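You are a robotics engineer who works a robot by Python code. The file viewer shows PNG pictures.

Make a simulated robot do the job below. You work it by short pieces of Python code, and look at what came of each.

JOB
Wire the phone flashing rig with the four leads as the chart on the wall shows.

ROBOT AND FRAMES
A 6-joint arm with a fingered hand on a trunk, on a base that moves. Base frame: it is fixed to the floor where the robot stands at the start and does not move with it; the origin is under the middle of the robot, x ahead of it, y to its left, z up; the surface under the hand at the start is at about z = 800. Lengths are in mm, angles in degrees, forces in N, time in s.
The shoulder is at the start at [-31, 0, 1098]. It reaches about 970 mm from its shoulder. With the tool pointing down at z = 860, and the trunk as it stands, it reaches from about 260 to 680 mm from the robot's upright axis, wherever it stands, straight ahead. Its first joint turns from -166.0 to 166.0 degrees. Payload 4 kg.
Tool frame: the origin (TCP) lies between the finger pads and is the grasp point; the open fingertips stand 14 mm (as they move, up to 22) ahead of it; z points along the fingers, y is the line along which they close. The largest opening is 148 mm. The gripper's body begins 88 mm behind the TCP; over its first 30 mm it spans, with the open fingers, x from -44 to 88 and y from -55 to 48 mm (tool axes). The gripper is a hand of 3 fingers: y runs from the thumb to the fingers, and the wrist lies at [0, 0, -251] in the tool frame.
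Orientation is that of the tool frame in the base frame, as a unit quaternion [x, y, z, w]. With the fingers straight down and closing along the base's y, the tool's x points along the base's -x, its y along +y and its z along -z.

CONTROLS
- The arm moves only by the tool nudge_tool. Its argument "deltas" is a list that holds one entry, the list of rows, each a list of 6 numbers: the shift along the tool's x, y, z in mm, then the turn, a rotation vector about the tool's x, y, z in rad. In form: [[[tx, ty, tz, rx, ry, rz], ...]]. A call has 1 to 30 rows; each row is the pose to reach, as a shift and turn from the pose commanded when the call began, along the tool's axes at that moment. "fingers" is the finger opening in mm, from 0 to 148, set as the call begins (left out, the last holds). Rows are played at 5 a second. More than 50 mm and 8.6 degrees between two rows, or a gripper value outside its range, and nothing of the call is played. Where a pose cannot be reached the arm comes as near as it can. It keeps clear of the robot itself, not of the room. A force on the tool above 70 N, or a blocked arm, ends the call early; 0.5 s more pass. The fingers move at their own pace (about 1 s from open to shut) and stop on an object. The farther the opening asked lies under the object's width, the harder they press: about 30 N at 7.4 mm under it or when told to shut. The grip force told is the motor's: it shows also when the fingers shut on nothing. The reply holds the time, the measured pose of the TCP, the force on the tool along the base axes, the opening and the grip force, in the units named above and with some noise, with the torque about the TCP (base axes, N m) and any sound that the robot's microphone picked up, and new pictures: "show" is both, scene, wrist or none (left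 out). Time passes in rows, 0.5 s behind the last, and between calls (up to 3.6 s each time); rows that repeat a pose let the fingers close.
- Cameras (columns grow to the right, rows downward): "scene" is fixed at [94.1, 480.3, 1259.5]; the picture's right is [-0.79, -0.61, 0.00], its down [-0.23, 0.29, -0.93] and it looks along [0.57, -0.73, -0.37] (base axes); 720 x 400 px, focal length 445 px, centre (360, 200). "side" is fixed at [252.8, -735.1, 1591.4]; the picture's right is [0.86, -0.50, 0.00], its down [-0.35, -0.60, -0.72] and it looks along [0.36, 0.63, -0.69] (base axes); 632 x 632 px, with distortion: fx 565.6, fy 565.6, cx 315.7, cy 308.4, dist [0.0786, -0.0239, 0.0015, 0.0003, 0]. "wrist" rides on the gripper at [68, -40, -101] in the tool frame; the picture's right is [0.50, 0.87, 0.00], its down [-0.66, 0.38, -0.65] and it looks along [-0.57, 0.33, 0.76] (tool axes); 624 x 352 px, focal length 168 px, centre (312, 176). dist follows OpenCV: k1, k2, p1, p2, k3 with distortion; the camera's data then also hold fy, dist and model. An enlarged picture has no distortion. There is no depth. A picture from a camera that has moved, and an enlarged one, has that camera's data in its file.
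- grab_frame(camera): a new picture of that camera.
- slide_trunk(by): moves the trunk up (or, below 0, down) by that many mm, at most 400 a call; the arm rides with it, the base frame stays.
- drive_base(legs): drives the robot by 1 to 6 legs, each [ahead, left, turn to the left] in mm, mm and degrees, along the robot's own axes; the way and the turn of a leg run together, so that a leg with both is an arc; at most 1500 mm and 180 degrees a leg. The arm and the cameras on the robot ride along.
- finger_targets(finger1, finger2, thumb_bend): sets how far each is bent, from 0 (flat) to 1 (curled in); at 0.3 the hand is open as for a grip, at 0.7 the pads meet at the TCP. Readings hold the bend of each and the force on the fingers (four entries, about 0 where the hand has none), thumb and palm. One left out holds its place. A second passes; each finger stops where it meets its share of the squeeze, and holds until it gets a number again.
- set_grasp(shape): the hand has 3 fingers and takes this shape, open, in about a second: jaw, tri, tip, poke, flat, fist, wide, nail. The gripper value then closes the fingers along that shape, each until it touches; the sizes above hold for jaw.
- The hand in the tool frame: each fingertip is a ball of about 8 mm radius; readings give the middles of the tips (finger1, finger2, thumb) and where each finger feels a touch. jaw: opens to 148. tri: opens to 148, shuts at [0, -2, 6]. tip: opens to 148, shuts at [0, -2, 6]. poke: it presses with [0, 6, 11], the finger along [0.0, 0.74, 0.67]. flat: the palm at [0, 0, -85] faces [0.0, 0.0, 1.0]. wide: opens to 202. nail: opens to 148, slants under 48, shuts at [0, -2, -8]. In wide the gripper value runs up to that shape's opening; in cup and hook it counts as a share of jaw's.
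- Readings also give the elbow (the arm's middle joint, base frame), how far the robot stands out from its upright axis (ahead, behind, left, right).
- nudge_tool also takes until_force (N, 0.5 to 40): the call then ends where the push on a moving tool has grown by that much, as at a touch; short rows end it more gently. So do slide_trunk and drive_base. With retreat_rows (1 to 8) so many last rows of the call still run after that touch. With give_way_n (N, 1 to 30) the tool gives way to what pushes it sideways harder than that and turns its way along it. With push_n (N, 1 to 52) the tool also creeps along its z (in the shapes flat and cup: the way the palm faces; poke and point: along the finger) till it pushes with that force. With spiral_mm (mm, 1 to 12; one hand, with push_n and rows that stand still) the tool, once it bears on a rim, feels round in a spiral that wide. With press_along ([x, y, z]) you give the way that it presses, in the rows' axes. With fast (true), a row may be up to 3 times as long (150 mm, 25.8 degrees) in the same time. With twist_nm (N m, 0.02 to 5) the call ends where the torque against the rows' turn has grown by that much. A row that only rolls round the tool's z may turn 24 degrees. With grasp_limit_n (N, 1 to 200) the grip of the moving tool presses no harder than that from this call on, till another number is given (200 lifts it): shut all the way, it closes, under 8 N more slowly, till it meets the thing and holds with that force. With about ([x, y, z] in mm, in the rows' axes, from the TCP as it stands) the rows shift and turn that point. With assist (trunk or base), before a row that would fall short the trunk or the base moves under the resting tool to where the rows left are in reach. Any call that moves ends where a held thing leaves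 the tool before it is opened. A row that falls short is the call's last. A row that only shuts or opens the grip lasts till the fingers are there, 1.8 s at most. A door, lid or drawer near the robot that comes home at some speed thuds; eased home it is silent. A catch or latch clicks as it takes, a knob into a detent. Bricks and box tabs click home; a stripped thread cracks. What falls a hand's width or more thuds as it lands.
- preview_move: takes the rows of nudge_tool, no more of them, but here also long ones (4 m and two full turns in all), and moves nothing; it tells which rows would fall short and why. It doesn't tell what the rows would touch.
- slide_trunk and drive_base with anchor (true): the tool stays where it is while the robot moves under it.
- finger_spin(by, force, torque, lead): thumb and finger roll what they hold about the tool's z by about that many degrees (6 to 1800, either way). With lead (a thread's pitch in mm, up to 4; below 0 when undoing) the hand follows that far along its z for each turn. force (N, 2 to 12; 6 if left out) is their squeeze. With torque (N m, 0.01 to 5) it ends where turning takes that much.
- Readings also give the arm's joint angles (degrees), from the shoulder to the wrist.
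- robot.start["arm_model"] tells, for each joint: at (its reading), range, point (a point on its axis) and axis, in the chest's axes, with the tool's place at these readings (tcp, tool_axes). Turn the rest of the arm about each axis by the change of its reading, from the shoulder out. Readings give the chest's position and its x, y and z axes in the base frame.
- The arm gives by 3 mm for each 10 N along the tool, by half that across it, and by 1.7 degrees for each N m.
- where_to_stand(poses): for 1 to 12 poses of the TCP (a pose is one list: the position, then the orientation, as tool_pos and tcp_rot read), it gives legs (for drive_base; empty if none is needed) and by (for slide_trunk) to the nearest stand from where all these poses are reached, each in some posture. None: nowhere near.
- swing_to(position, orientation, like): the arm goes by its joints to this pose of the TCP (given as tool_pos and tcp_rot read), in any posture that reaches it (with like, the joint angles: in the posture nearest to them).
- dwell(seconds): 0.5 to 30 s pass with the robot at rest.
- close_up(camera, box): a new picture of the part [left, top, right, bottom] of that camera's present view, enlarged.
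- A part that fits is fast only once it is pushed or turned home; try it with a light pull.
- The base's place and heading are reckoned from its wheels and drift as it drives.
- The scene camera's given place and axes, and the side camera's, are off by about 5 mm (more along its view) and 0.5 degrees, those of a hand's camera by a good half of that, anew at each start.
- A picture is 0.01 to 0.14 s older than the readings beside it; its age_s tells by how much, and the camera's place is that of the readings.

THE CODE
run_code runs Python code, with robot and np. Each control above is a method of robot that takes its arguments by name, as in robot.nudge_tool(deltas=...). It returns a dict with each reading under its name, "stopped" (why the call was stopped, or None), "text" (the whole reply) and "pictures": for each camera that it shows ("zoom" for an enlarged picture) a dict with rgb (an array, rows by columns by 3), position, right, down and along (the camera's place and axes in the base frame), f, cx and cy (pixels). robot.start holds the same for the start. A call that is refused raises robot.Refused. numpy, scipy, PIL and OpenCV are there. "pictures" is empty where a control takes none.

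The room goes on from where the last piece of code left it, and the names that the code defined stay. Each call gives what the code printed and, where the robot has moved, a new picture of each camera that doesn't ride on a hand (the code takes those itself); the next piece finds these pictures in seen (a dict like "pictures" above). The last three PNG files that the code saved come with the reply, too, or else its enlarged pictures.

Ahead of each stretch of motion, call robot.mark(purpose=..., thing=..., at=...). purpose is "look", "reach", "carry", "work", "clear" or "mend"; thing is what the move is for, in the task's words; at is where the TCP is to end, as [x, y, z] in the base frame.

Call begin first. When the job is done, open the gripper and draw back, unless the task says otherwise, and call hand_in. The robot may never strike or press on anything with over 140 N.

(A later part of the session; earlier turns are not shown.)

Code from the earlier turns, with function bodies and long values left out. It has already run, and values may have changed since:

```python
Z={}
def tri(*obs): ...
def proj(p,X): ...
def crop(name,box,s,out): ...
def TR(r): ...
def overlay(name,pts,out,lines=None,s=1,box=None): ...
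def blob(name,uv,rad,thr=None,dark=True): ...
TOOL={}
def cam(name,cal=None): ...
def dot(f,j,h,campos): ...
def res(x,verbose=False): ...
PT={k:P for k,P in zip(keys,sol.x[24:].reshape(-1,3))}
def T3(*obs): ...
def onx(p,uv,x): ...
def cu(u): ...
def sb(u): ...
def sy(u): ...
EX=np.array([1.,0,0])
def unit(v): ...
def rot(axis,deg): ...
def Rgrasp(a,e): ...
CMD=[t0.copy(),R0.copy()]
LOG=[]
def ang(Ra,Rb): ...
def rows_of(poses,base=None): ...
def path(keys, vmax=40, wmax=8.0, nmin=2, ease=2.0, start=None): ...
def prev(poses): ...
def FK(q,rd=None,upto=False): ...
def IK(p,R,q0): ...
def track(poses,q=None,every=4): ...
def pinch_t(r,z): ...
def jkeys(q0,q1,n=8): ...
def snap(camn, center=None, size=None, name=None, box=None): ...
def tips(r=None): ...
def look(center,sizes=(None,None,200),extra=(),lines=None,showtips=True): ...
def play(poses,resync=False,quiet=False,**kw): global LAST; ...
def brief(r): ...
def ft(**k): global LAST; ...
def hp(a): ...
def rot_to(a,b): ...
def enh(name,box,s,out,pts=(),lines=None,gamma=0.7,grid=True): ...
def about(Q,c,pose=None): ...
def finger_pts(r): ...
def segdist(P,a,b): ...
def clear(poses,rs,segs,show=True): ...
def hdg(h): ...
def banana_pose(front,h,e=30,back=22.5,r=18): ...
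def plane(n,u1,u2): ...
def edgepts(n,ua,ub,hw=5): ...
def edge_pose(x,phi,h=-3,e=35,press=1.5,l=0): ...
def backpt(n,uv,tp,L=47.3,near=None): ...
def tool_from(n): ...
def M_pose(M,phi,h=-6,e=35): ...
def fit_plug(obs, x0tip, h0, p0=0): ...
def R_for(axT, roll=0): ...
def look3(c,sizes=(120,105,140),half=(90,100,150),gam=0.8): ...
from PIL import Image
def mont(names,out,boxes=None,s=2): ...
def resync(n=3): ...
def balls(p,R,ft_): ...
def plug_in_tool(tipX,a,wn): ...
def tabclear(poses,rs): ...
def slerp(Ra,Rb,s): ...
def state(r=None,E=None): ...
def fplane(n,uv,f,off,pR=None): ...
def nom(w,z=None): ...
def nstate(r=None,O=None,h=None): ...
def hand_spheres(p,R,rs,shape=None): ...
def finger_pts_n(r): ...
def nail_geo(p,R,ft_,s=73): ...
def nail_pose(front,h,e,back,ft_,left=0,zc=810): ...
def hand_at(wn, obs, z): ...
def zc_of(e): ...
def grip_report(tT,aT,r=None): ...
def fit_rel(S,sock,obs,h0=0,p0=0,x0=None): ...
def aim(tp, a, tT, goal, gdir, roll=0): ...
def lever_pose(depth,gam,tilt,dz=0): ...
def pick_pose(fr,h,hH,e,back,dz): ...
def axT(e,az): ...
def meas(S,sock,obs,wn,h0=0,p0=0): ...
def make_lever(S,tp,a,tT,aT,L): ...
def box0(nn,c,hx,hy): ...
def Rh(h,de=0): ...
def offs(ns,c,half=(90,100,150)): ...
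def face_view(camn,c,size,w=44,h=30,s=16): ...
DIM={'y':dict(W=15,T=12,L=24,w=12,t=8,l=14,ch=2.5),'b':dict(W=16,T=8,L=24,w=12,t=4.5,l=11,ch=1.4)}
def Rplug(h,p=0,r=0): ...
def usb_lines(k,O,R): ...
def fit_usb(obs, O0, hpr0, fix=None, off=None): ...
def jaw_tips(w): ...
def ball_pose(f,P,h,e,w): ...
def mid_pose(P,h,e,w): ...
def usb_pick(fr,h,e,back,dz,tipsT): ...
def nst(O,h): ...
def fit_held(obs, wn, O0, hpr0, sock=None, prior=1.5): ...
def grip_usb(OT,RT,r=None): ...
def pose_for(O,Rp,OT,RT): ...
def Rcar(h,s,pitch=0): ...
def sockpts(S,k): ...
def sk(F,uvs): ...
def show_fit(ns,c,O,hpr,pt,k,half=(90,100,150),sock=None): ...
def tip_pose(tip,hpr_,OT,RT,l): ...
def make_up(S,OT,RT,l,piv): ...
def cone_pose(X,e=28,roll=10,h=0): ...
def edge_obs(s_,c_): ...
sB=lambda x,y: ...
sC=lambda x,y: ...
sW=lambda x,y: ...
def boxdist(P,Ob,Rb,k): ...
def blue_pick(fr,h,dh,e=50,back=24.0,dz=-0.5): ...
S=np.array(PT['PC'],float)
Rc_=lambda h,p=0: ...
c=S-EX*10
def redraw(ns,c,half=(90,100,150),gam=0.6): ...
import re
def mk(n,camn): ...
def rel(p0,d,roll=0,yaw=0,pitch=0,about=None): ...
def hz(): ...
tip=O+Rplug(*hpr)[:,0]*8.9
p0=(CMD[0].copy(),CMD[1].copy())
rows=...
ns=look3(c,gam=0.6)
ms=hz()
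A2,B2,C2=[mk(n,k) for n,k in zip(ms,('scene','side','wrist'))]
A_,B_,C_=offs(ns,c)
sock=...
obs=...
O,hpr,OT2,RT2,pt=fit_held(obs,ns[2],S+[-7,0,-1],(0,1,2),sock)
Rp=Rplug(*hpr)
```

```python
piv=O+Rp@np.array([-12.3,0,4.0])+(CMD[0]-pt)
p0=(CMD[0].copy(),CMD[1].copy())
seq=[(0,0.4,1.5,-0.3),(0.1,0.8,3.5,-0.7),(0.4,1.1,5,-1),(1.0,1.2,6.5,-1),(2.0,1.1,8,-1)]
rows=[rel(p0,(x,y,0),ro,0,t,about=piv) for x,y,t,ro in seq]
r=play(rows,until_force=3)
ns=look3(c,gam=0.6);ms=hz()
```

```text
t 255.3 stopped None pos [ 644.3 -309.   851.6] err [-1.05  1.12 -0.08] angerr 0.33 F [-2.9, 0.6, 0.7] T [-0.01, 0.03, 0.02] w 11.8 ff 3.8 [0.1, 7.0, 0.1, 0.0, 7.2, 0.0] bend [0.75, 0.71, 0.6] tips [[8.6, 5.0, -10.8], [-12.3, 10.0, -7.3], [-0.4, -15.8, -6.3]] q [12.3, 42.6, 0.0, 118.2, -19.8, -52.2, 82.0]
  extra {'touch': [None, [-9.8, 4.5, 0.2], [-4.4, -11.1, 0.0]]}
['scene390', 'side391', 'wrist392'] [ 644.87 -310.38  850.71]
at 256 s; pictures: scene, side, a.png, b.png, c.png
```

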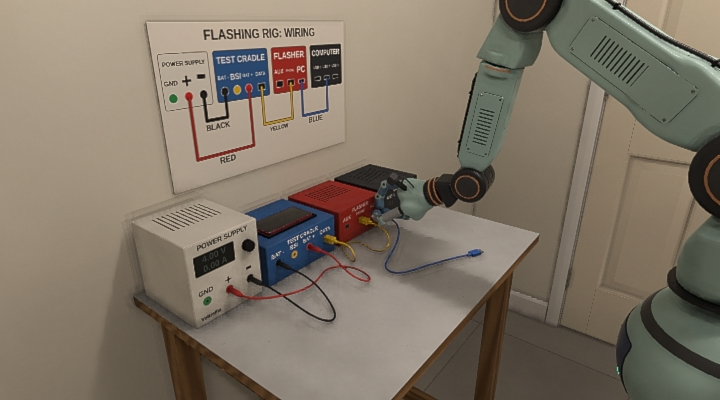

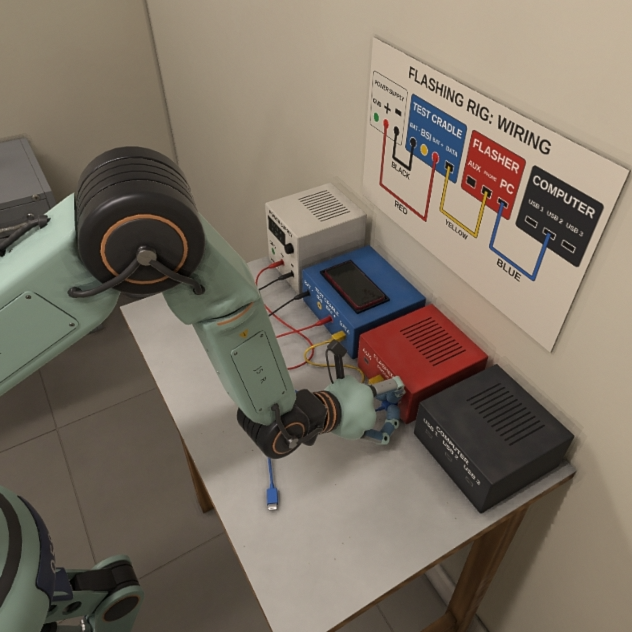

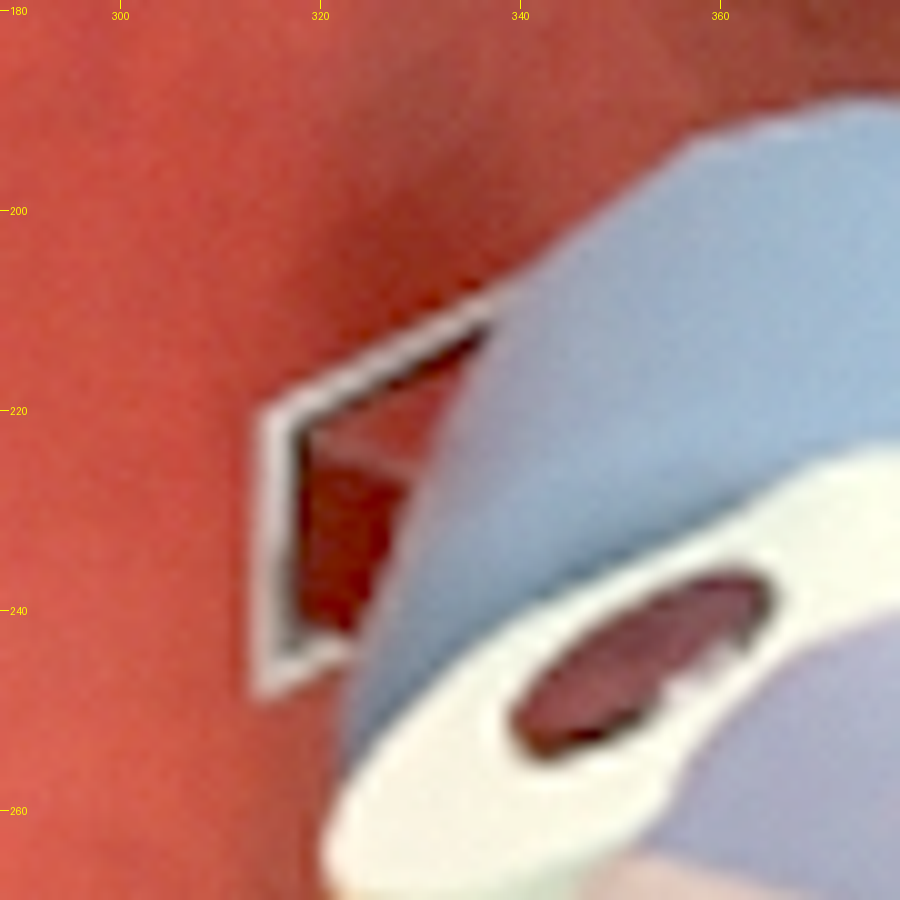

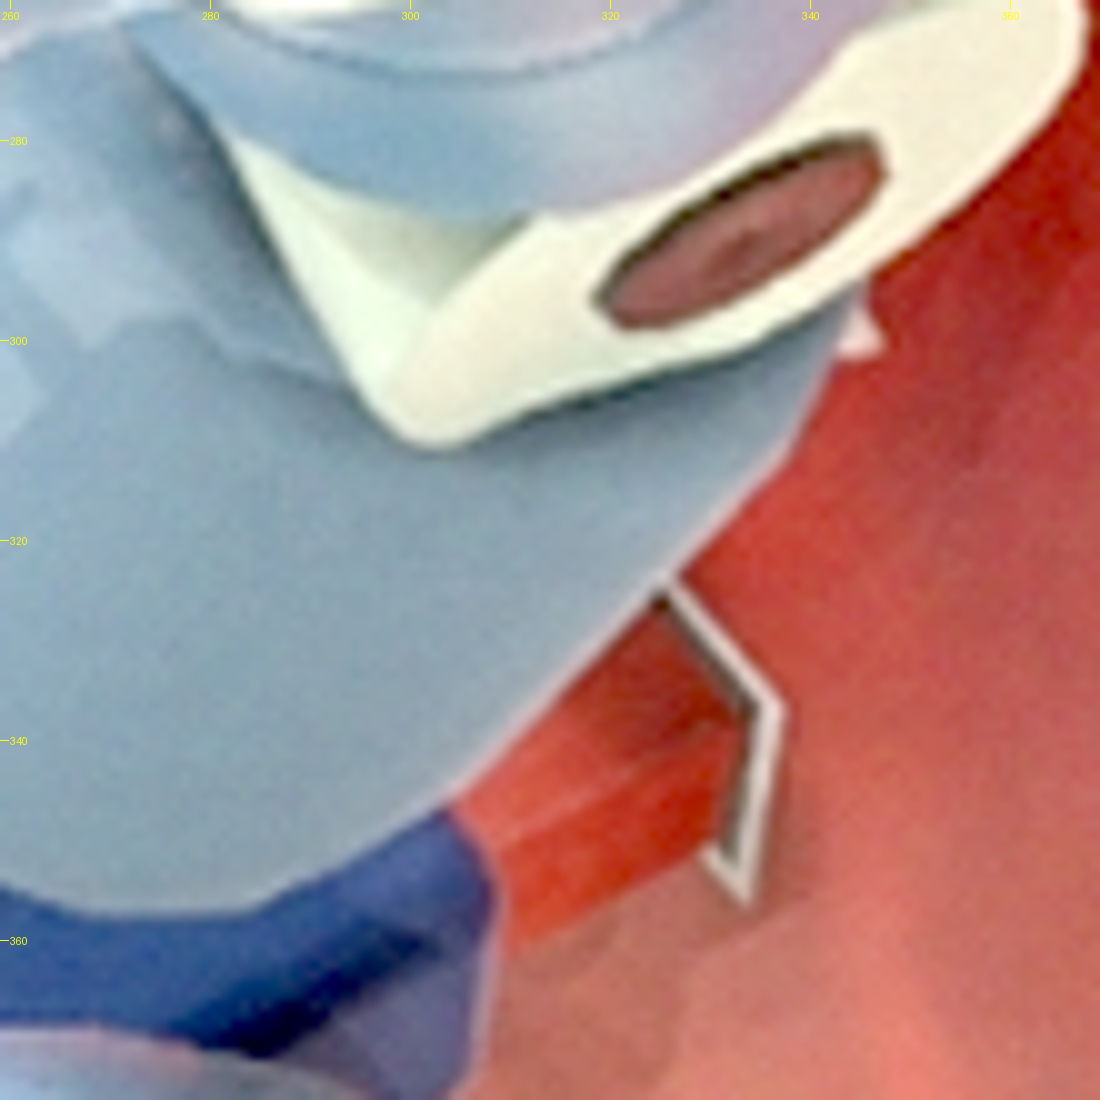

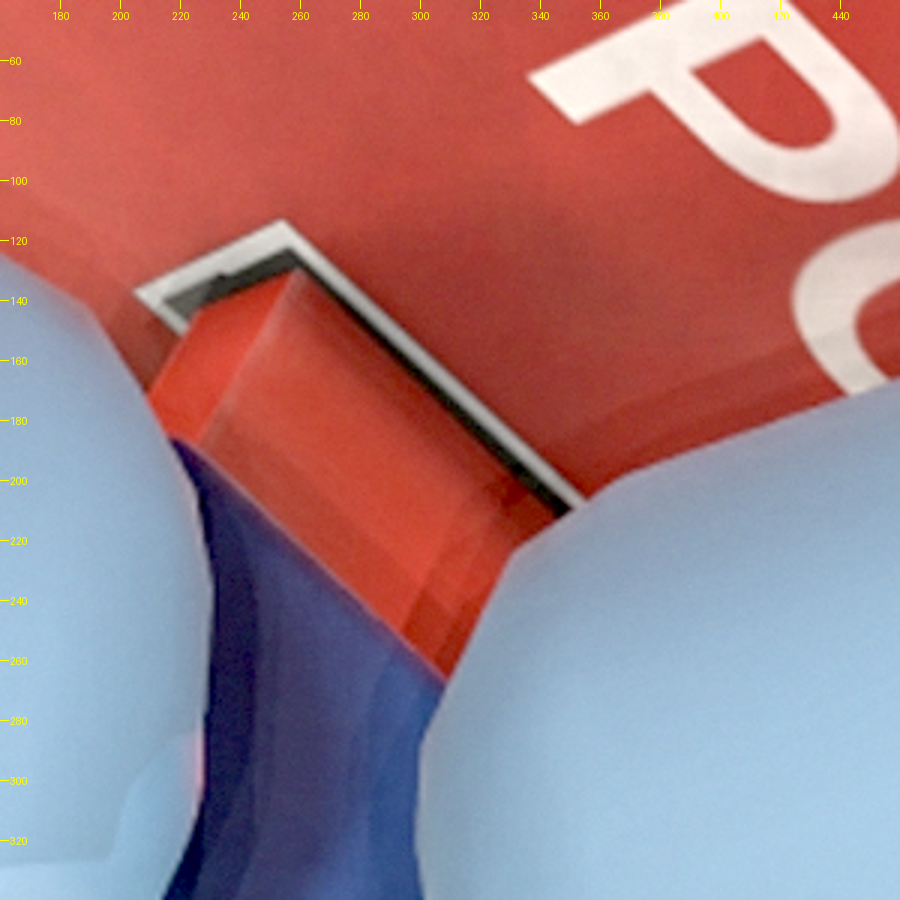

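```python
piv=S+np.array([-20,0,4.0])
p0=(CMD[0].copy(),CMD[1].copy())
seq=[(0.3,0.2),(0.8,0.5),(1.6,1),(2.4,1.4),(3.2,1.7),(4.0,2),(4.8,2)]
rows=[rel(p0,(x,0,-0.08*x),ro,0,0,about=S) for x,ro in seq]
r=play(rows,until_force=5.5,fingers=4,grasp_limit_n=15)
ns=look3(c,gam=0.6)
```

```text
t 257.4 stopped stopped in row 7: the force on the tool changed by as much as was asked; the commanded pose now lies on the row's line, as far along as the tool got pos [ 646.3 -309.1  850.9] err [-0.05  1.33 -0.68] angerr 0.45 F [-0.2, -0.5, 0.2] T [-0.02, 0.04, -0.03] w 6.0 ff 15.0 [0.0, 0.1, 0.1, 0.0, 0.1, 0.0] bend [0.8, 0.74, 0.62] tips [[1.3, -0.1, -15.8], [-7.1, 8.4, -9.4], [0.1, -11.0, -8.4]] q [12.8, 42.9, 0.0, 117.6, -21.4, -52.3, 84.7]
['scene396', 'side397', 'wrist398'] [ 647.47 -311.06  849.98]
at 257 s; pictures: scene, side, a.png, b.png, c.png
```

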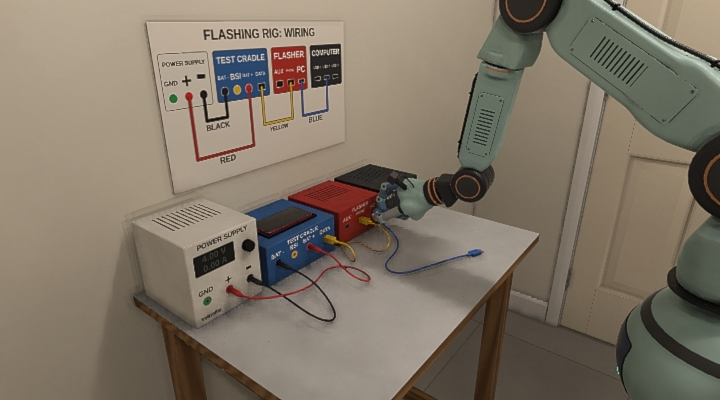

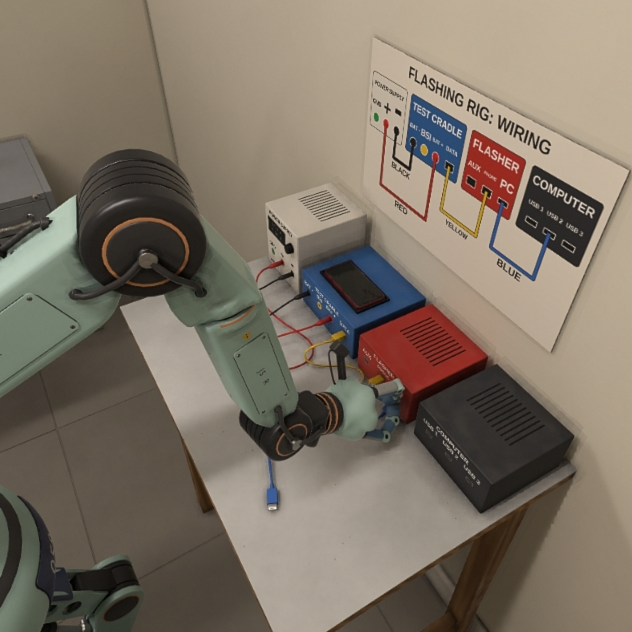

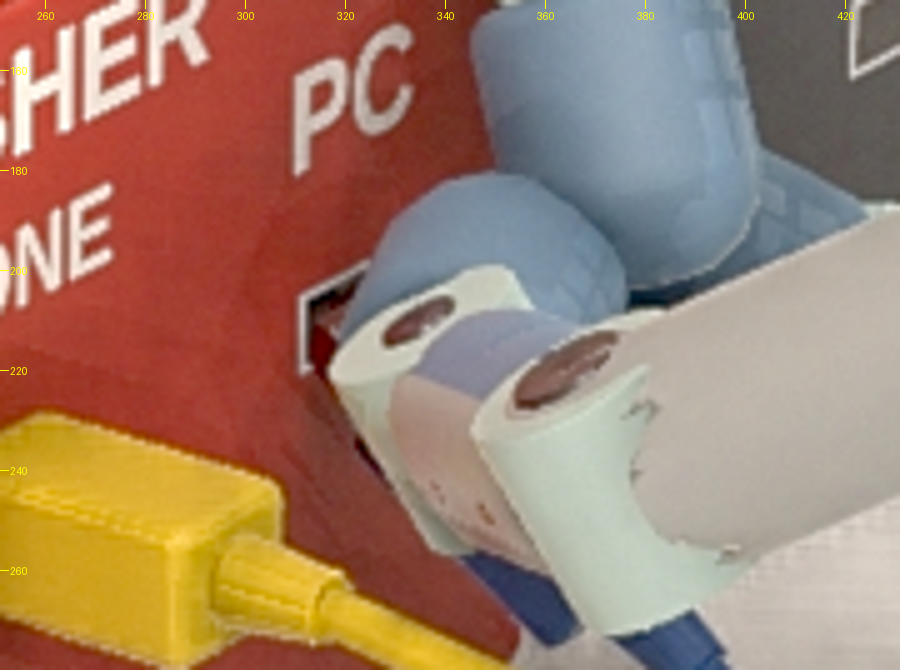

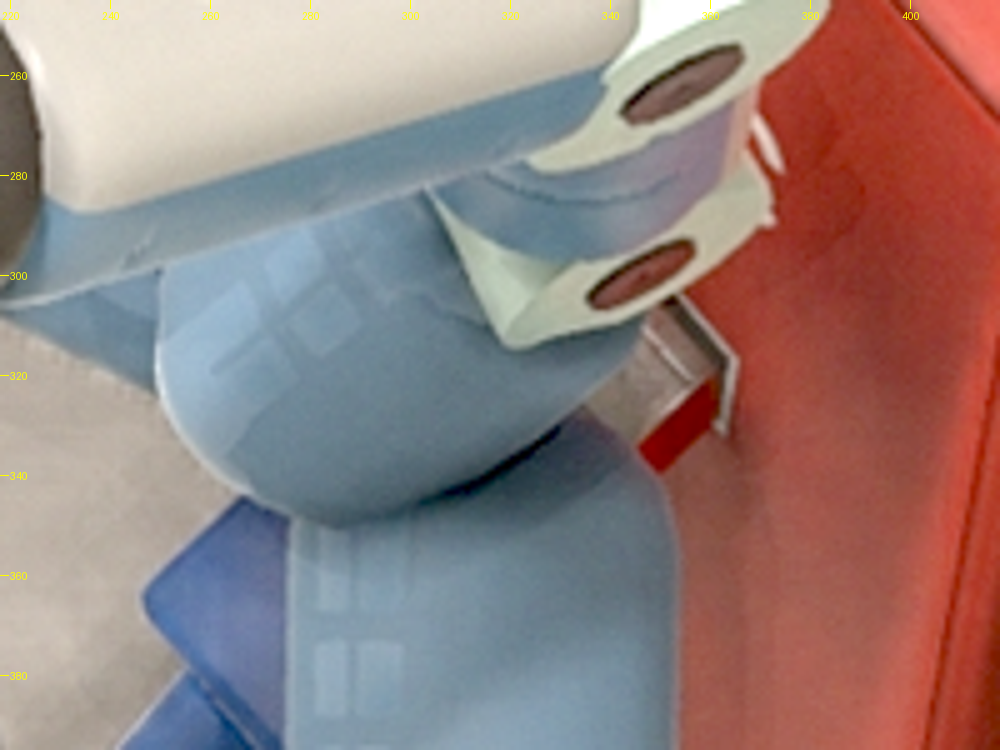

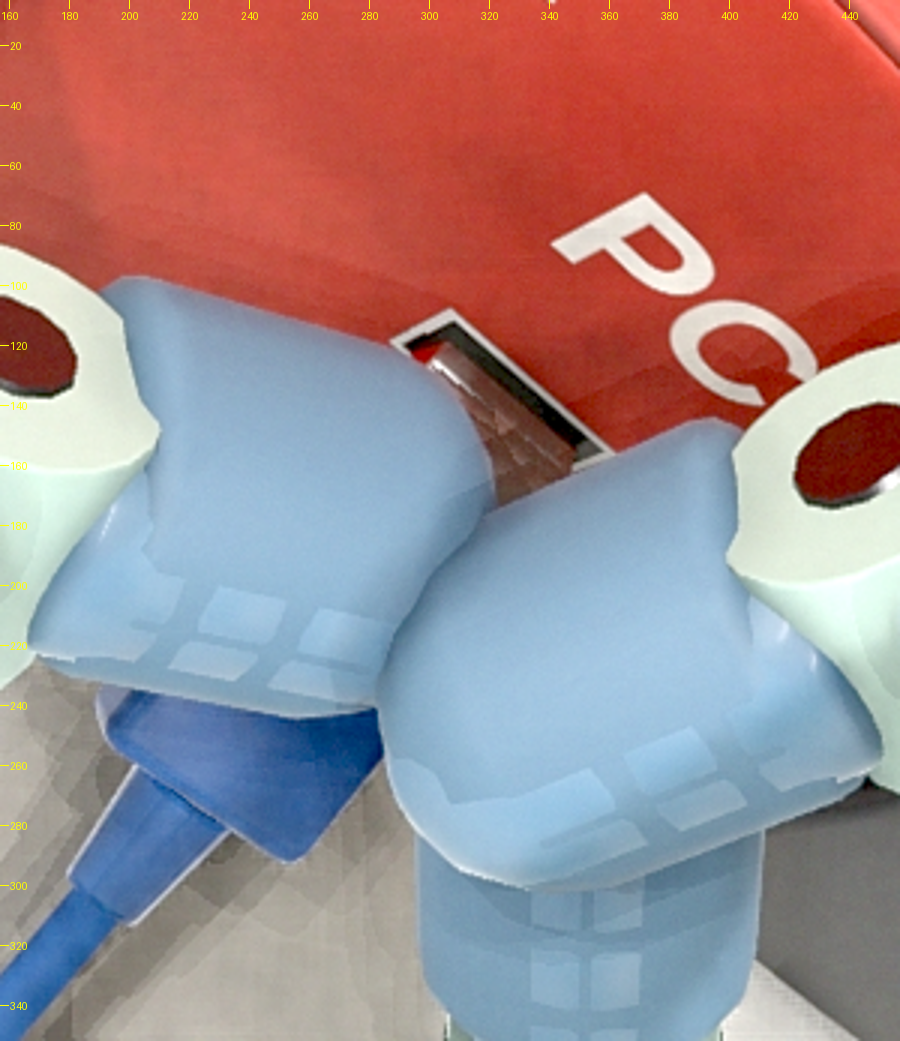

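```python
c2=S+np.array([-18,0,-14.0])
ns=look3(c2,sizes=(120,105,200),half=(170,170,170),gam=0.6)
```

```text
['scene399', 'side400', 'wrist401'] [ 647.47 -311.06  849.98]
at 257 s; pictures: a.png, b.png, c.png
```

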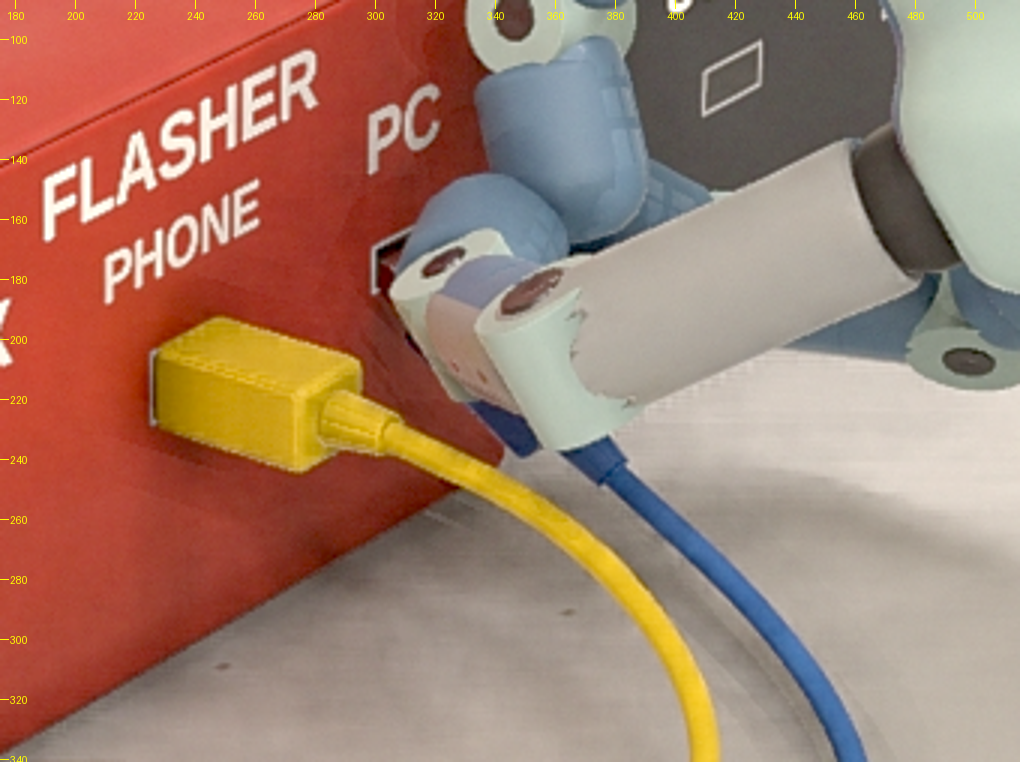

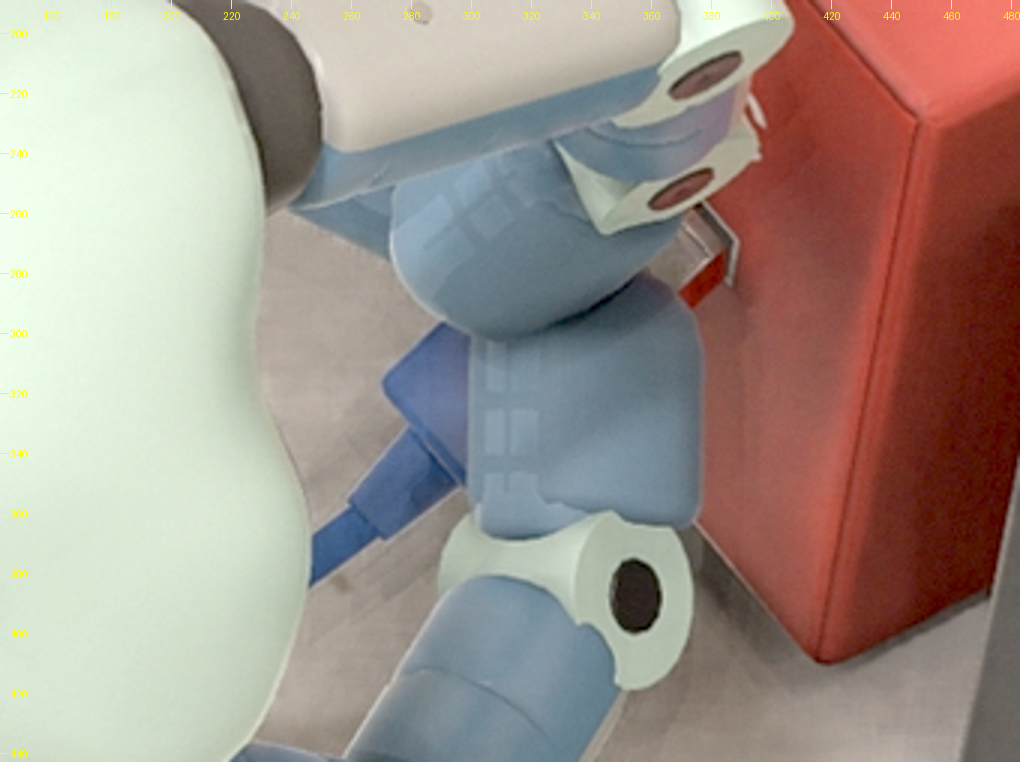

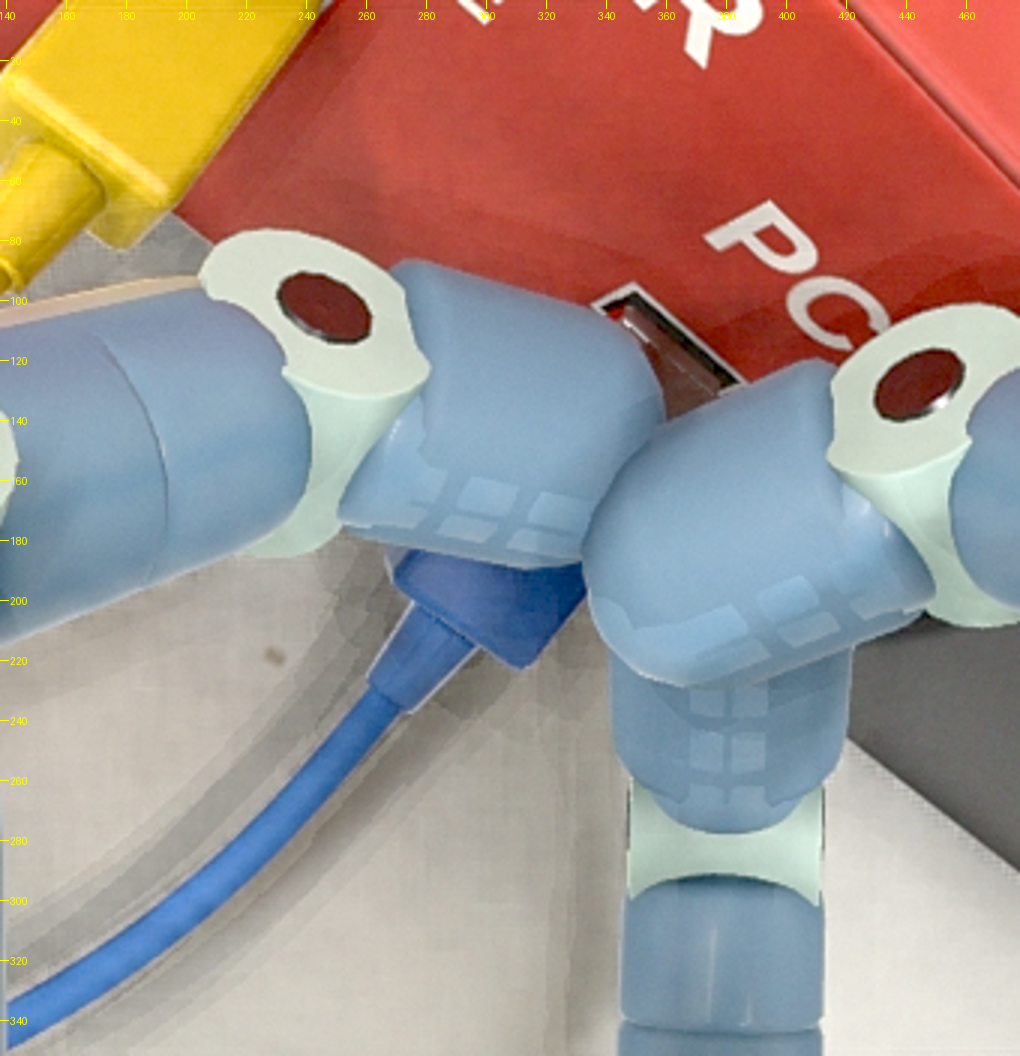

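```python
for n in list(Z)[-135:-40]:
    if n in TOOL and TOOL[n][0][0]>600: print(n,np.round(TOOL[n][0]),end=' | ')
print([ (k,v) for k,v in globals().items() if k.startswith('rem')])
```

```text
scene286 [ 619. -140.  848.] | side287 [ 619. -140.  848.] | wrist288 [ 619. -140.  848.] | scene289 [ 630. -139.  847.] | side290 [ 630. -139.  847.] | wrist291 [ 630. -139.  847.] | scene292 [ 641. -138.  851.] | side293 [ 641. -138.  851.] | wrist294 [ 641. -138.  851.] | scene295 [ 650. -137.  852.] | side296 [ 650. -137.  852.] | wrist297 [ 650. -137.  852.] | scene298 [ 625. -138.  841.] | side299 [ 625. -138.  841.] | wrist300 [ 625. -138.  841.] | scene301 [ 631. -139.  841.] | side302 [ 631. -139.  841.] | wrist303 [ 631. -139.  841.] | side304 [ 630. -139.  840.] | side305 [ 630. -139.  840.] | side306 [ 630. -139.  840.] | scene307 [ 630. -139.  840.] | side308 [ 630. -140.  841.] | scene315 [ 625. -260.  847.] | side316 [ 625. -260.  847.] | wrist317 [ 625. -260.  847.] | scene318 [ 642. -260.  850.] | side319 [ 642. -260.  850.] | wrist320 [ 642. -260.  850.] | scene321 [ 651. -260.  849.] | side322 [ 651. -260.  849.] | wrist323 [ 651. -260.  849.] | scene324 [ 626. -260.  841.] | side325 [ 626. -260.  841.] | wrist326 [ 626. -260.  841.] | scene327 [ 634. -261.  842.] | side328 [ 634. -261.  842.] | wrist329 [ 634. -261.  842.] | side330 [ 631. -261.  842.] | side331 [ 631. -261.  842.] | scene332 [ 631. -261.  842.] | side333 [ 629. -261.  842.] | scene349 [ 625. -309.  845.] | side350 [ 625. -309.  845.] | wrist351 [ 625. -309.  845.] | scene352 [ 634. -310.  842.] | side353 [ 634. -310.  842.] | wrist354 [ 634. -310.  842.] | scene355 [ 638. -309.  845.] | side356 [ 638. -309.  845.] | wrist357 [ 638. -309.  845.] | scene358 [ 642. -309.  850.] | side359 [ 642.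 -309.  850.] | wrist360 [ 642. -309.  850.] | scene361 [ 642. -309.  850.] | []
at 257 s; pictures: none, as the robot has not moved
```

```python
def strip(names,Sx,k,rems,out,h=60,s=5):
    ims=[]
    for n in names:
        u=proj(cam(n),Sx-EX*12);L=[]
        for rm in rems:
            d=DIM[k];sg=[(1,1),(1,-1),(-1,-1),(-1,1)];a=[Sx+np.array([-rm,s_*d['W']/2,u_*d['T']/2]) for s_,u_ in sg]
            L+=[(a[0],a[1]),(a[1],a[2]) if n.startswith('side') else (a[0],a[3])]
        enh(n,(int(u[0]-h),int(u[1]-h*0.7),int(u[0]+h),int(u[1]+h*0.7)),s,'t.png',gamma=0.6,lines=L,grid=False);ims.append(Image.open('t.png').copy())
    W=max(i.width for i in ims);H=max(i.height for i in ims);im=Image.new('RGB',(2*W,H*((len(ims)+1)//2)))
    for j,i in enumerate(ims): im.paste(i,((j%2)*W,(j//2)*H))
    im.save(out)
strip(['side319','side322','side325','side331'],PT['PHONE'],'y',[0,4,8],'a.png')
strip(['scene318','scene321','scene324','scene332'],PT['PHONE'],'y',[0,4,8],'b.png',h=50,s=6)
import os;os.remove('t.png')
```

```text
Traceback (most recent call last):
  File "code237", line 12, in <module>
    strip(['side319','side322','side325','side331'],PT['PHONE'],'y',[0,4,8],'a.png')
    ~~~~~^^^^^^^^^^^^^^^^^^^^^^^^^^^^^^^^^^^^^^^^^^^^^^^^^^^^^^^^^^^^^^^^^^^^^^^^^^^
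  File "code237", line 8, in strip
    enh(n,(int(u[0]-h),int(u[1]-h*0.7),int(u[0]+h),int(u[1]+h*0.7)),s,'t.png',gamma=0.6,lines=L,grid=False);ims.append(Image.open('t.png').copy())
    ~~~^^^^^^^^^^^^^^^^^^^^^^^^^^^^^^^^^^^^^^^^^^^^^^^^^^^^^^^^^^^^^^^^^^^^^^^^^^^^^^^^^^^^^^^^^^^^^^^^^^^^
  File "code32", line 4, in enh
    lo,hi=np.percentile(a,[0.5,99.7]);a=np.clip((a-lo)/(hi-lo),0,1)**gamma*255
          ~~~~~~~~~~~~~^^^^^^^^^^^^^^
IndexError: index -1 is out of bounds for axis 0 with size 0
at 257 s; pictures: t.png
```

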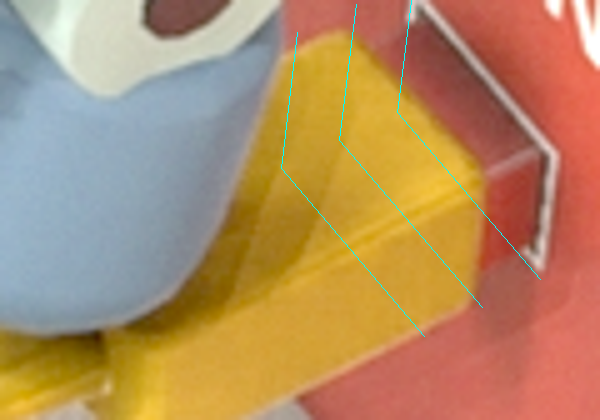

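```python
def strip(names,Sx,k,rems,out,h=60,s=5):
    ims=[]
    for n in names:
        u=proj(cam(n),Sx-EX*12);L=[]
        for rm in rems:
            d=DIM[k];sg=[(1,1),(1,-1),(-1,-1),(-1,1)];a=[Sx+np.array([-rm,s_*d['W']/2,u_*d['T']/2]) for s_,u_ in sg]
            L+=[(a[0],a[3]),(a[3],a[2]) if n.startswith('side') else (a[0],a[1])]
        enh(n,(int(u[0]-h),int(u[1]-h*0.7),int(u[0]+h),int(u[1]+h*0.7)),s,out,gamma=0.6,lines=L,grid=False);ims.append(Image.open(out).copy())
    W=max(i.width for i in ims);H=max(i.height for i in ims);im=Image.new('RGB',(2*W,H*((len(ims)+1)//2)))
    for j,i in enumerate(ims): im.paste(i,((j%2)*W,(j//2)*H))
    im.save(out)
strip(['side319','side322','side325','side328'],PT['PHONE'],'y',[0,4,8],'a.png')
print([k for k in PT])
strip(['side293','side296','side299','side302'],PT['DATA'],'y',[0,4,8],'b.png')
```

```text
['GND', '+', '-', 'BAT-', 'BSI', 'BAT+', 'DATA', 'AUX', 'PHONE', 'PC', 'USB1', 'USB2', 'USB3', 'redA_tip', 'redA_back', 'redB_tip', 'redB_back', 'blkA_tip', 'blkA_back', 'blkB_tip', 'blkB_back', 'yelA_back', 'yelB_back', 'bluA_back', 'bluB_back']
at 257 s; pictures: a.png, b.png
```

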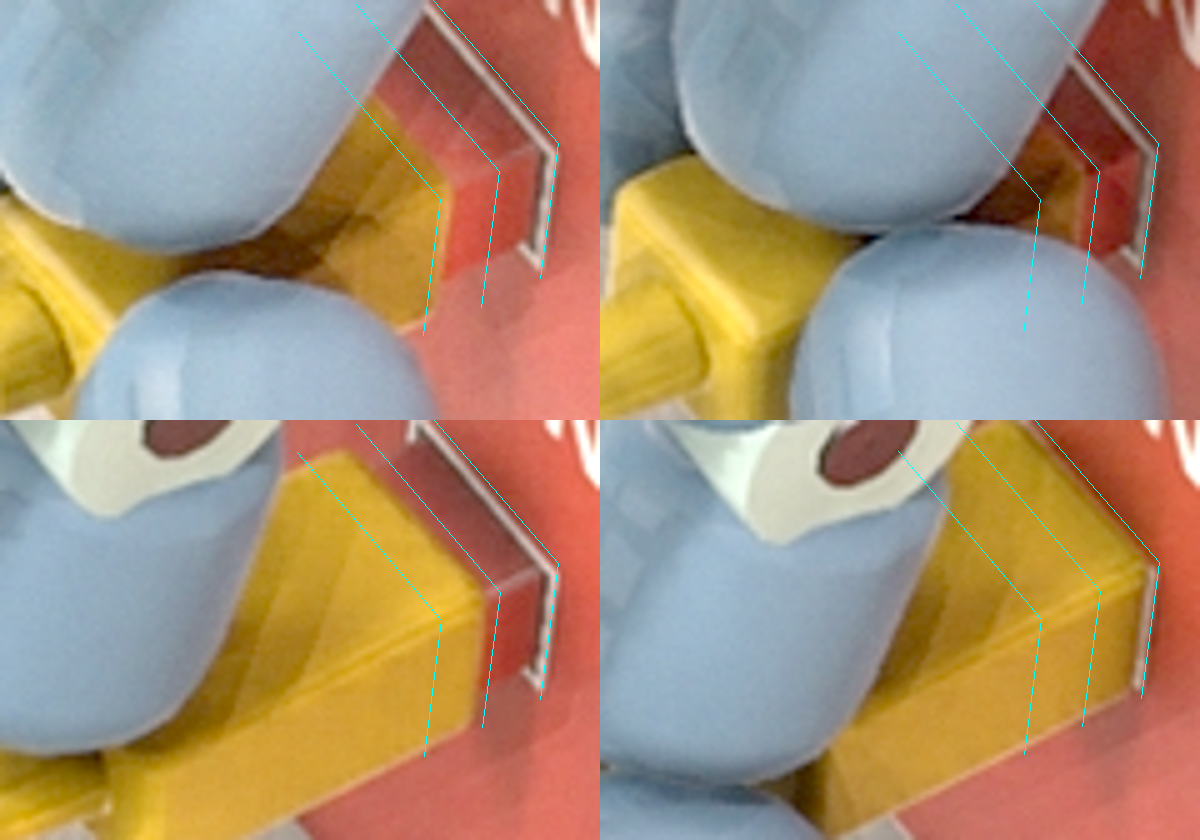

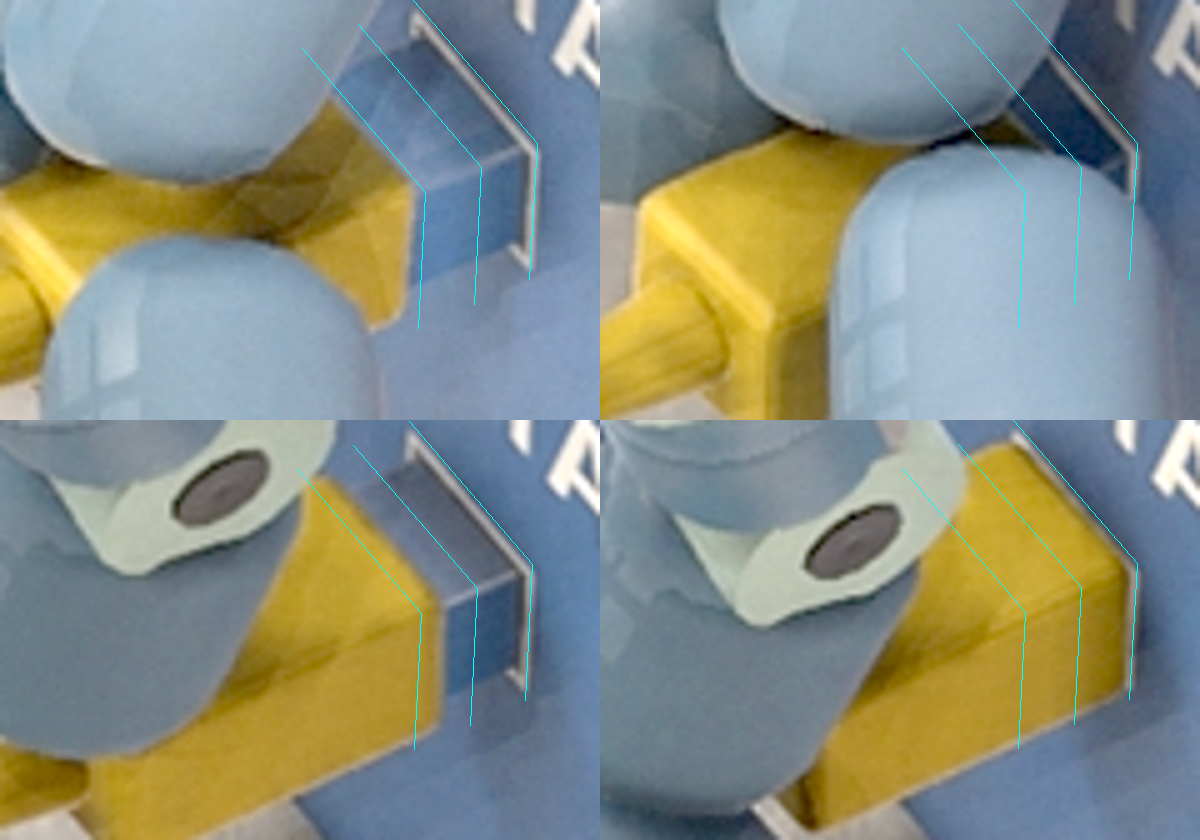

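```python
for r_ in LOG[-40:]:
    t=re.search(r'time: ([\d.]+)',r_['text']).group(1)
    if r_['gripper_width']<27: print(t,r_['gripper_width'],r_['finger forces'],np.round([np.hypot(*np.array(x)[:2]) for x in r_['fingertips']],1),[x[2] for x in r_['fingertips']],r_.get('touch'))
A_,B_,C_=offs(ns,c2,half=(170,170,170))
sock=sk(A_,[(372,246),None,None,(373,294)])+sk(B_,[None,(740,240),(731,287),None])+sk(C_,[(634,282),(750,383),None,(589,304)])
obs=[A_(522,458)+((-22.9,7.5,-3.65),),A_(614,472)+((-32.2,0,0),),
B_(381,386)+((-22.9,7.5,3.65),),B_(368,520)+((-32.2,0,0),),B_(700,270)+((7.4,-6,2.25),),
C_(390,572)+((-22.9,7.5,3.65),),C_(523,668)+((-22.9,-7.5,3.65),),C_(389,694)+((-32.2,0,0),),C_(619,319)+((7.4,6,2.25),),C_(630,305)+((8.9,5.3,1.1),)]
O,hpr,OT2,RT2,pt=fit_held(obs,ns[2],S+[-6,0,-5],(0,30,0),sock)
Rp=Rplug(*hpr)
for P in [(8.9,0,1.1),(8.9,0,-1.1),(7.4,0,-2.25),(-23.2,0,0),(-32.2,0,0)]: print(P,O+Rp@np.array(P)-S)
show_fit(ns,c2,O,hpr,pt,'b',half=(170,170,170))
```

```text
176.6 22.8 [0.1, 0.0, 0.0, 0.0, 0.1, 0.1] [19.8 20.  19.4] [5.5, 6.3, 5.8] None
181.6 23.2 [0.1, 0.0, 0.0, 0.0, 0.0, 0.0] [19.9 19.9 20.2] [-9.2, -7.9, -8.0] None
183.1 23.1 [0.0, 0.6, 0.0, 0.1, 5.1, 0.1] [19.9 19.9 18.9] [-9.2, -7.9, -8.1] [None, [-40.9, 16.9, -8.9], [-6.8, -44.7, -9.5]]
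184.4 12.8 [0.1, 8.4, 0.0, 0.0, 10.2, 0.0] [ 5.9 13.9 14.3] [-14.1, -9.3, -8.0] [None, [-8.0, 3.9, -2.2], [-4.5, -9.6, -3.3]]
188.9 13.1 [0.0, 5.0, 0.0, 0.0, 5.0, 0.1] [10.7 15.9 14.9] [-10.6, -8.2, -7.9] [None, [-11.4, 1.9, -2.1], [-4.1, -9.1, -2.2]]
190.7 13.4 [0.1, 5.0, 0.0, 0.0, 5.0, 0.0] [11.4 15.6 14.9] [-11.5, -7.8, -7.9] [None, [-12.1, 1.2, -1.7], [-4.5, -11.3, -3.0]]
192.9 13.4 [0.0, 8.3, 0.1, 0.0, 8.2, 0.1] [ 8.7 15.1 14.9] [-11.9, -7.8, -7.9] [None, [-11.4, 1.8, -2.1], [-4.1, -9.6, -2.6]]
195.4 8.8 [0.3, 9.1, 0.0, 0.0, 9.6, 0.0] [ 6.5 15.1 13. ] [-12.2, -7.1, -8.9] [None, [-8.8, 5.1, -1.0], [-3.5, -8.9, -0.9]]
197.0 17.4 [0.0, 0.1, 0.1, 0.0, 0.0, 0.1] [17.8 17.2 16. ] [-8.4, -8.5, -7.6] None
200.2 4.5 [2.7, 3.3, 0.0, 0.0, 2.1, 0.1] [ 7.8  8.9 10.6] [-10.4, -9.1, -8.6] [[2.8, 1.6, -3.5], [-2.2, 1.7, -5.0], [-0.1, -3.8, -5.2]]
201.3 3.1 [0.6, 0.1, 0.0, 0.0, 0.0, 0.0] [ 7.3  8.7 10.1] [-9.3, -8.4, -7.3] [[1.4, 1.9, -4.1], None, None]
203.2 1.2 [2.9, 0.0, 0.0, 0.0, 0.0, 0.0] [7.9 7.6 8.3] [-9.7, -8.3, -8.7] [[3.0, 1.0, -3.9], None, None]
204.4 19.6 [0.0, 0.0, 0.1, 0.0, 0.0, 0.1] [18.8 18.2 18.4] [-8.1, -8.0, -8.8] None
208.2 22.5 [0.1, 0.0, 0.0, 0.1, 0.1, 0.1] [20.5 20.1 20. ] [-8.0, -8.7, -6.8] None
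210.2 23.2 [0.1, 1.1, 0.1, 0.1, 3.1, 0.0] [20.5 19.4 20. ] [-8.0, -7.8, -6.8] [None, [-41.4, 17.3, -8.7], [-4.7, -45.0, -7.8]]
211.5 13.6 [0.1, 6.5, 0.0, 0.0, 9.5, 0.0] [ 7.8 16.2 15.1] [-12.4, -9.0, -8.6] [None, [-8.8, 2.7, -2.9], [-3.8, -10.5, -4.1]]
215.9 13.6 [0.1, 4.4, 0.0, 0.0, 4.4, 0.0] [ 9.9 15.5 16.8] [-10.9, -8.0, -7.8] [None, [-11.6, 1.6, -2.5], [-4.9, -10.8, -3.0]]
218.6 12.7 [0.1, 11.3, 0.0, 0.0, 10.8, 0.0] [ 4.5 14.9 15. ] [-14.9, -7.7, -8.1] [None, [-11.1, 2.5, -1.8], [-3.2, -9.6, -2.5]]
220.7 12.4 [0.0, 11.9, 0.0, 0.0, 11.9, 0.1] [ 3.4 14.2 15. ] [-14.8, -9.4, -8.1] [None, [-10.6, 2.1, -2.2], [-4.1, -9.6, -1.8]]
222.5 17.6 [0.0, 0.0, 0.1, 0.0, 0.0, 0.1] [16.8 16.8 17. ] [-9.1, -8.0, -8.1] None
224.7 3.7 [7.9, 7.0, 0.1, 0.1, 7.5, 0.0] [8.1 9.4 9.4] [-9.9, -7.6, -9.2] [[3.2, 1.1, -3.5], [-5.2, 0.3, -5.2], [-1.2, -4.3, -5.9]]
225.8 1.6 [4.3, 1.8, 0.1, 0.1, 2.7, 0.0] [7.7 9.2 9.4] [-9.5, -8.2, -7.7] [[3.2, 1.5, -2.4], [-3.0, 0.7, -3.9], [0.8, -4.1, -5.1]]
226.5 0.7 [4.0, 1.2, 0.0, 0.1, 1.9, 0.0] [7.7 7.8 9.4] [-9.5, -8.2, -7.7] [[2.1, 1.3, -2.9], [-1.6, 2.3, -5.1], [0.6, -3.4, -4.7]]
228.2 19.4 [0.0, 0.0, 0.0, 0.1, 0.1, 0.0] [18.3 17.2 18.6] [-8.3, -8.3, -8.2] None
237.2 26.2 [0.0, 0.1, 0.0, 0.0, 0.0, 0.0] [18.5 19.  21.1] [-8.6, -9.2, -8.6] None
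238.7 25.8 [0.0, 0.0, 0.1, 0.0, 5.6, 0.0] [20.5 20.8 20.8] [-7.8, -7.9, -8.3] [None, None, [-4.7, -43.8, -8.6]]
240.0 14.9 [0.0, 6.9, 0.0, 0.0, 9.1, 0.0] [ 9.7 16.8 16. ] [-11.7, -8.6, -7.6] [None, [-10.0, 4.3, -2.3], [-4.8, -10.8, -0.7]]
244.3 13.2 [0.1, 5.0, 0.0, 0.0, 5.1, 0.1] [10.3 16.2 16. ] [-10.6, -7.9, -6.7] [None, [-10.0, 3.5, -0.7], [-3.6, -11.2, -0.8]]
245.7 12.8 [0.0, 4.8, 0.1, 0.0, 4.7, 0.1] [11.7 16.1 16. ] [-9.9, -6.8, -6.7] [None, [-9.8, 4.3, -1.1], [-4.2, -11.0, 0.0]]
247.2 12.0 [0.1, 7.0, 0.0, 0.0, 7.0, 0.0] [ 7.9 15.8 16. ] [-12.1, -7.9, -6.7] [None, [-8.7, 4.1, -1.1], [-4.7, -11.0, 0.1]]
249.0 12.0 [0.0, 7.8, 0.1, 0.1, 7.9, 0.0] [ 7.9 15.8 16. ] [-12.1, -7.9, -6.7] [None, [-8.3, 4.4, -1.2], [-4.9, -10.9, -0.2]]
250.0 11.5 [0.0, 5.0, 0.0, 0.0, 4.9, 0.0] [11.2 15.4 16. ] [-9.0, -7.1, -6.7] [None, [-11.0, 3.6, 0.8], [-4.7, -10.9, 0.0]]
250.8 11.9 [0.0, 5.0, 0.0, 0.1, 5.3, 0.0] [11.2 16.6 16. ] [-9.0, -7.6, -6.7] [None, [-11.5, 4.3, -0.2], [-5.0, -10.8, 0.3]]
252.3 11.8 [0.2, 5.7, 0.0, 0.0, 5.5, 0.0] [ 9.1 14.4 16. ] [-9.7, -7.3, -6.7] [None, [-8.8, 4.2, -1.1], [-4.9, -11.3, 0.5]]
253.8 11.8 [0.9, 5.2, 0.0, 0.0, 5.2, 0.1] [ 9.1 15.5 16. ] [-9.7, -7.8, -6.7] [[32.9, 19.0, -7.3], [-9.0, 4.1, 0.3], [-4.2, -12.0, 0.5]]
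255.3 11.8 [0.1, 7.0, 0.1, 0.0, 7.2, 0.0] [ 9.9 15.9 15.8] [-10.8, -7.3, -6.3] [None, [-9.8, 4.5, 0.2], [-4.4, -11.1, 0.0]]
257.4 6.0 [0.0, 0.1, 0.1, 0.0, 0.1, 0.0] [ 1.3 11.  11. ] [-15.8, -9.4, -8.4] None
O [ 651.73 -310.59  837.35] h,p,r [-0.23 33.71 -8.68] hand [ 644.8  -311.17  852.93] vs CMD [-1.56 -0.74  1.35] 
res [ 0.1  1.9  0.8  1.  -0.5 -0.7 -0.7  0.6  2.5 -2.8  0.   0.4 -0.6  1.1  0.5 -0.9 -0.   0.5  0.9  1.7 -0.4 -1.   0.4 -0.5 -0.5 -0.3 -0.7 -0.3  0.6]
in tool O [-10.33  -2.07  13.43] axis [0.84 0.26 0.47] off z 61.8
(8.9, 0, 1.1) [-0.36 -0.92  0.44]
(8.9, 0, -1.1) [ 0.85 -1.25 -1.37]
(7.4, 0, -2.25) [ 0.23 -1.42 -3.15]
(-23.2, 0, 0) [-26.46  -0.98 -18.28]
(-32.2, 0, 0) [-33.94  -0.94 -23.27]
at 257 s; pictures: a.png, b.png, c.png
```

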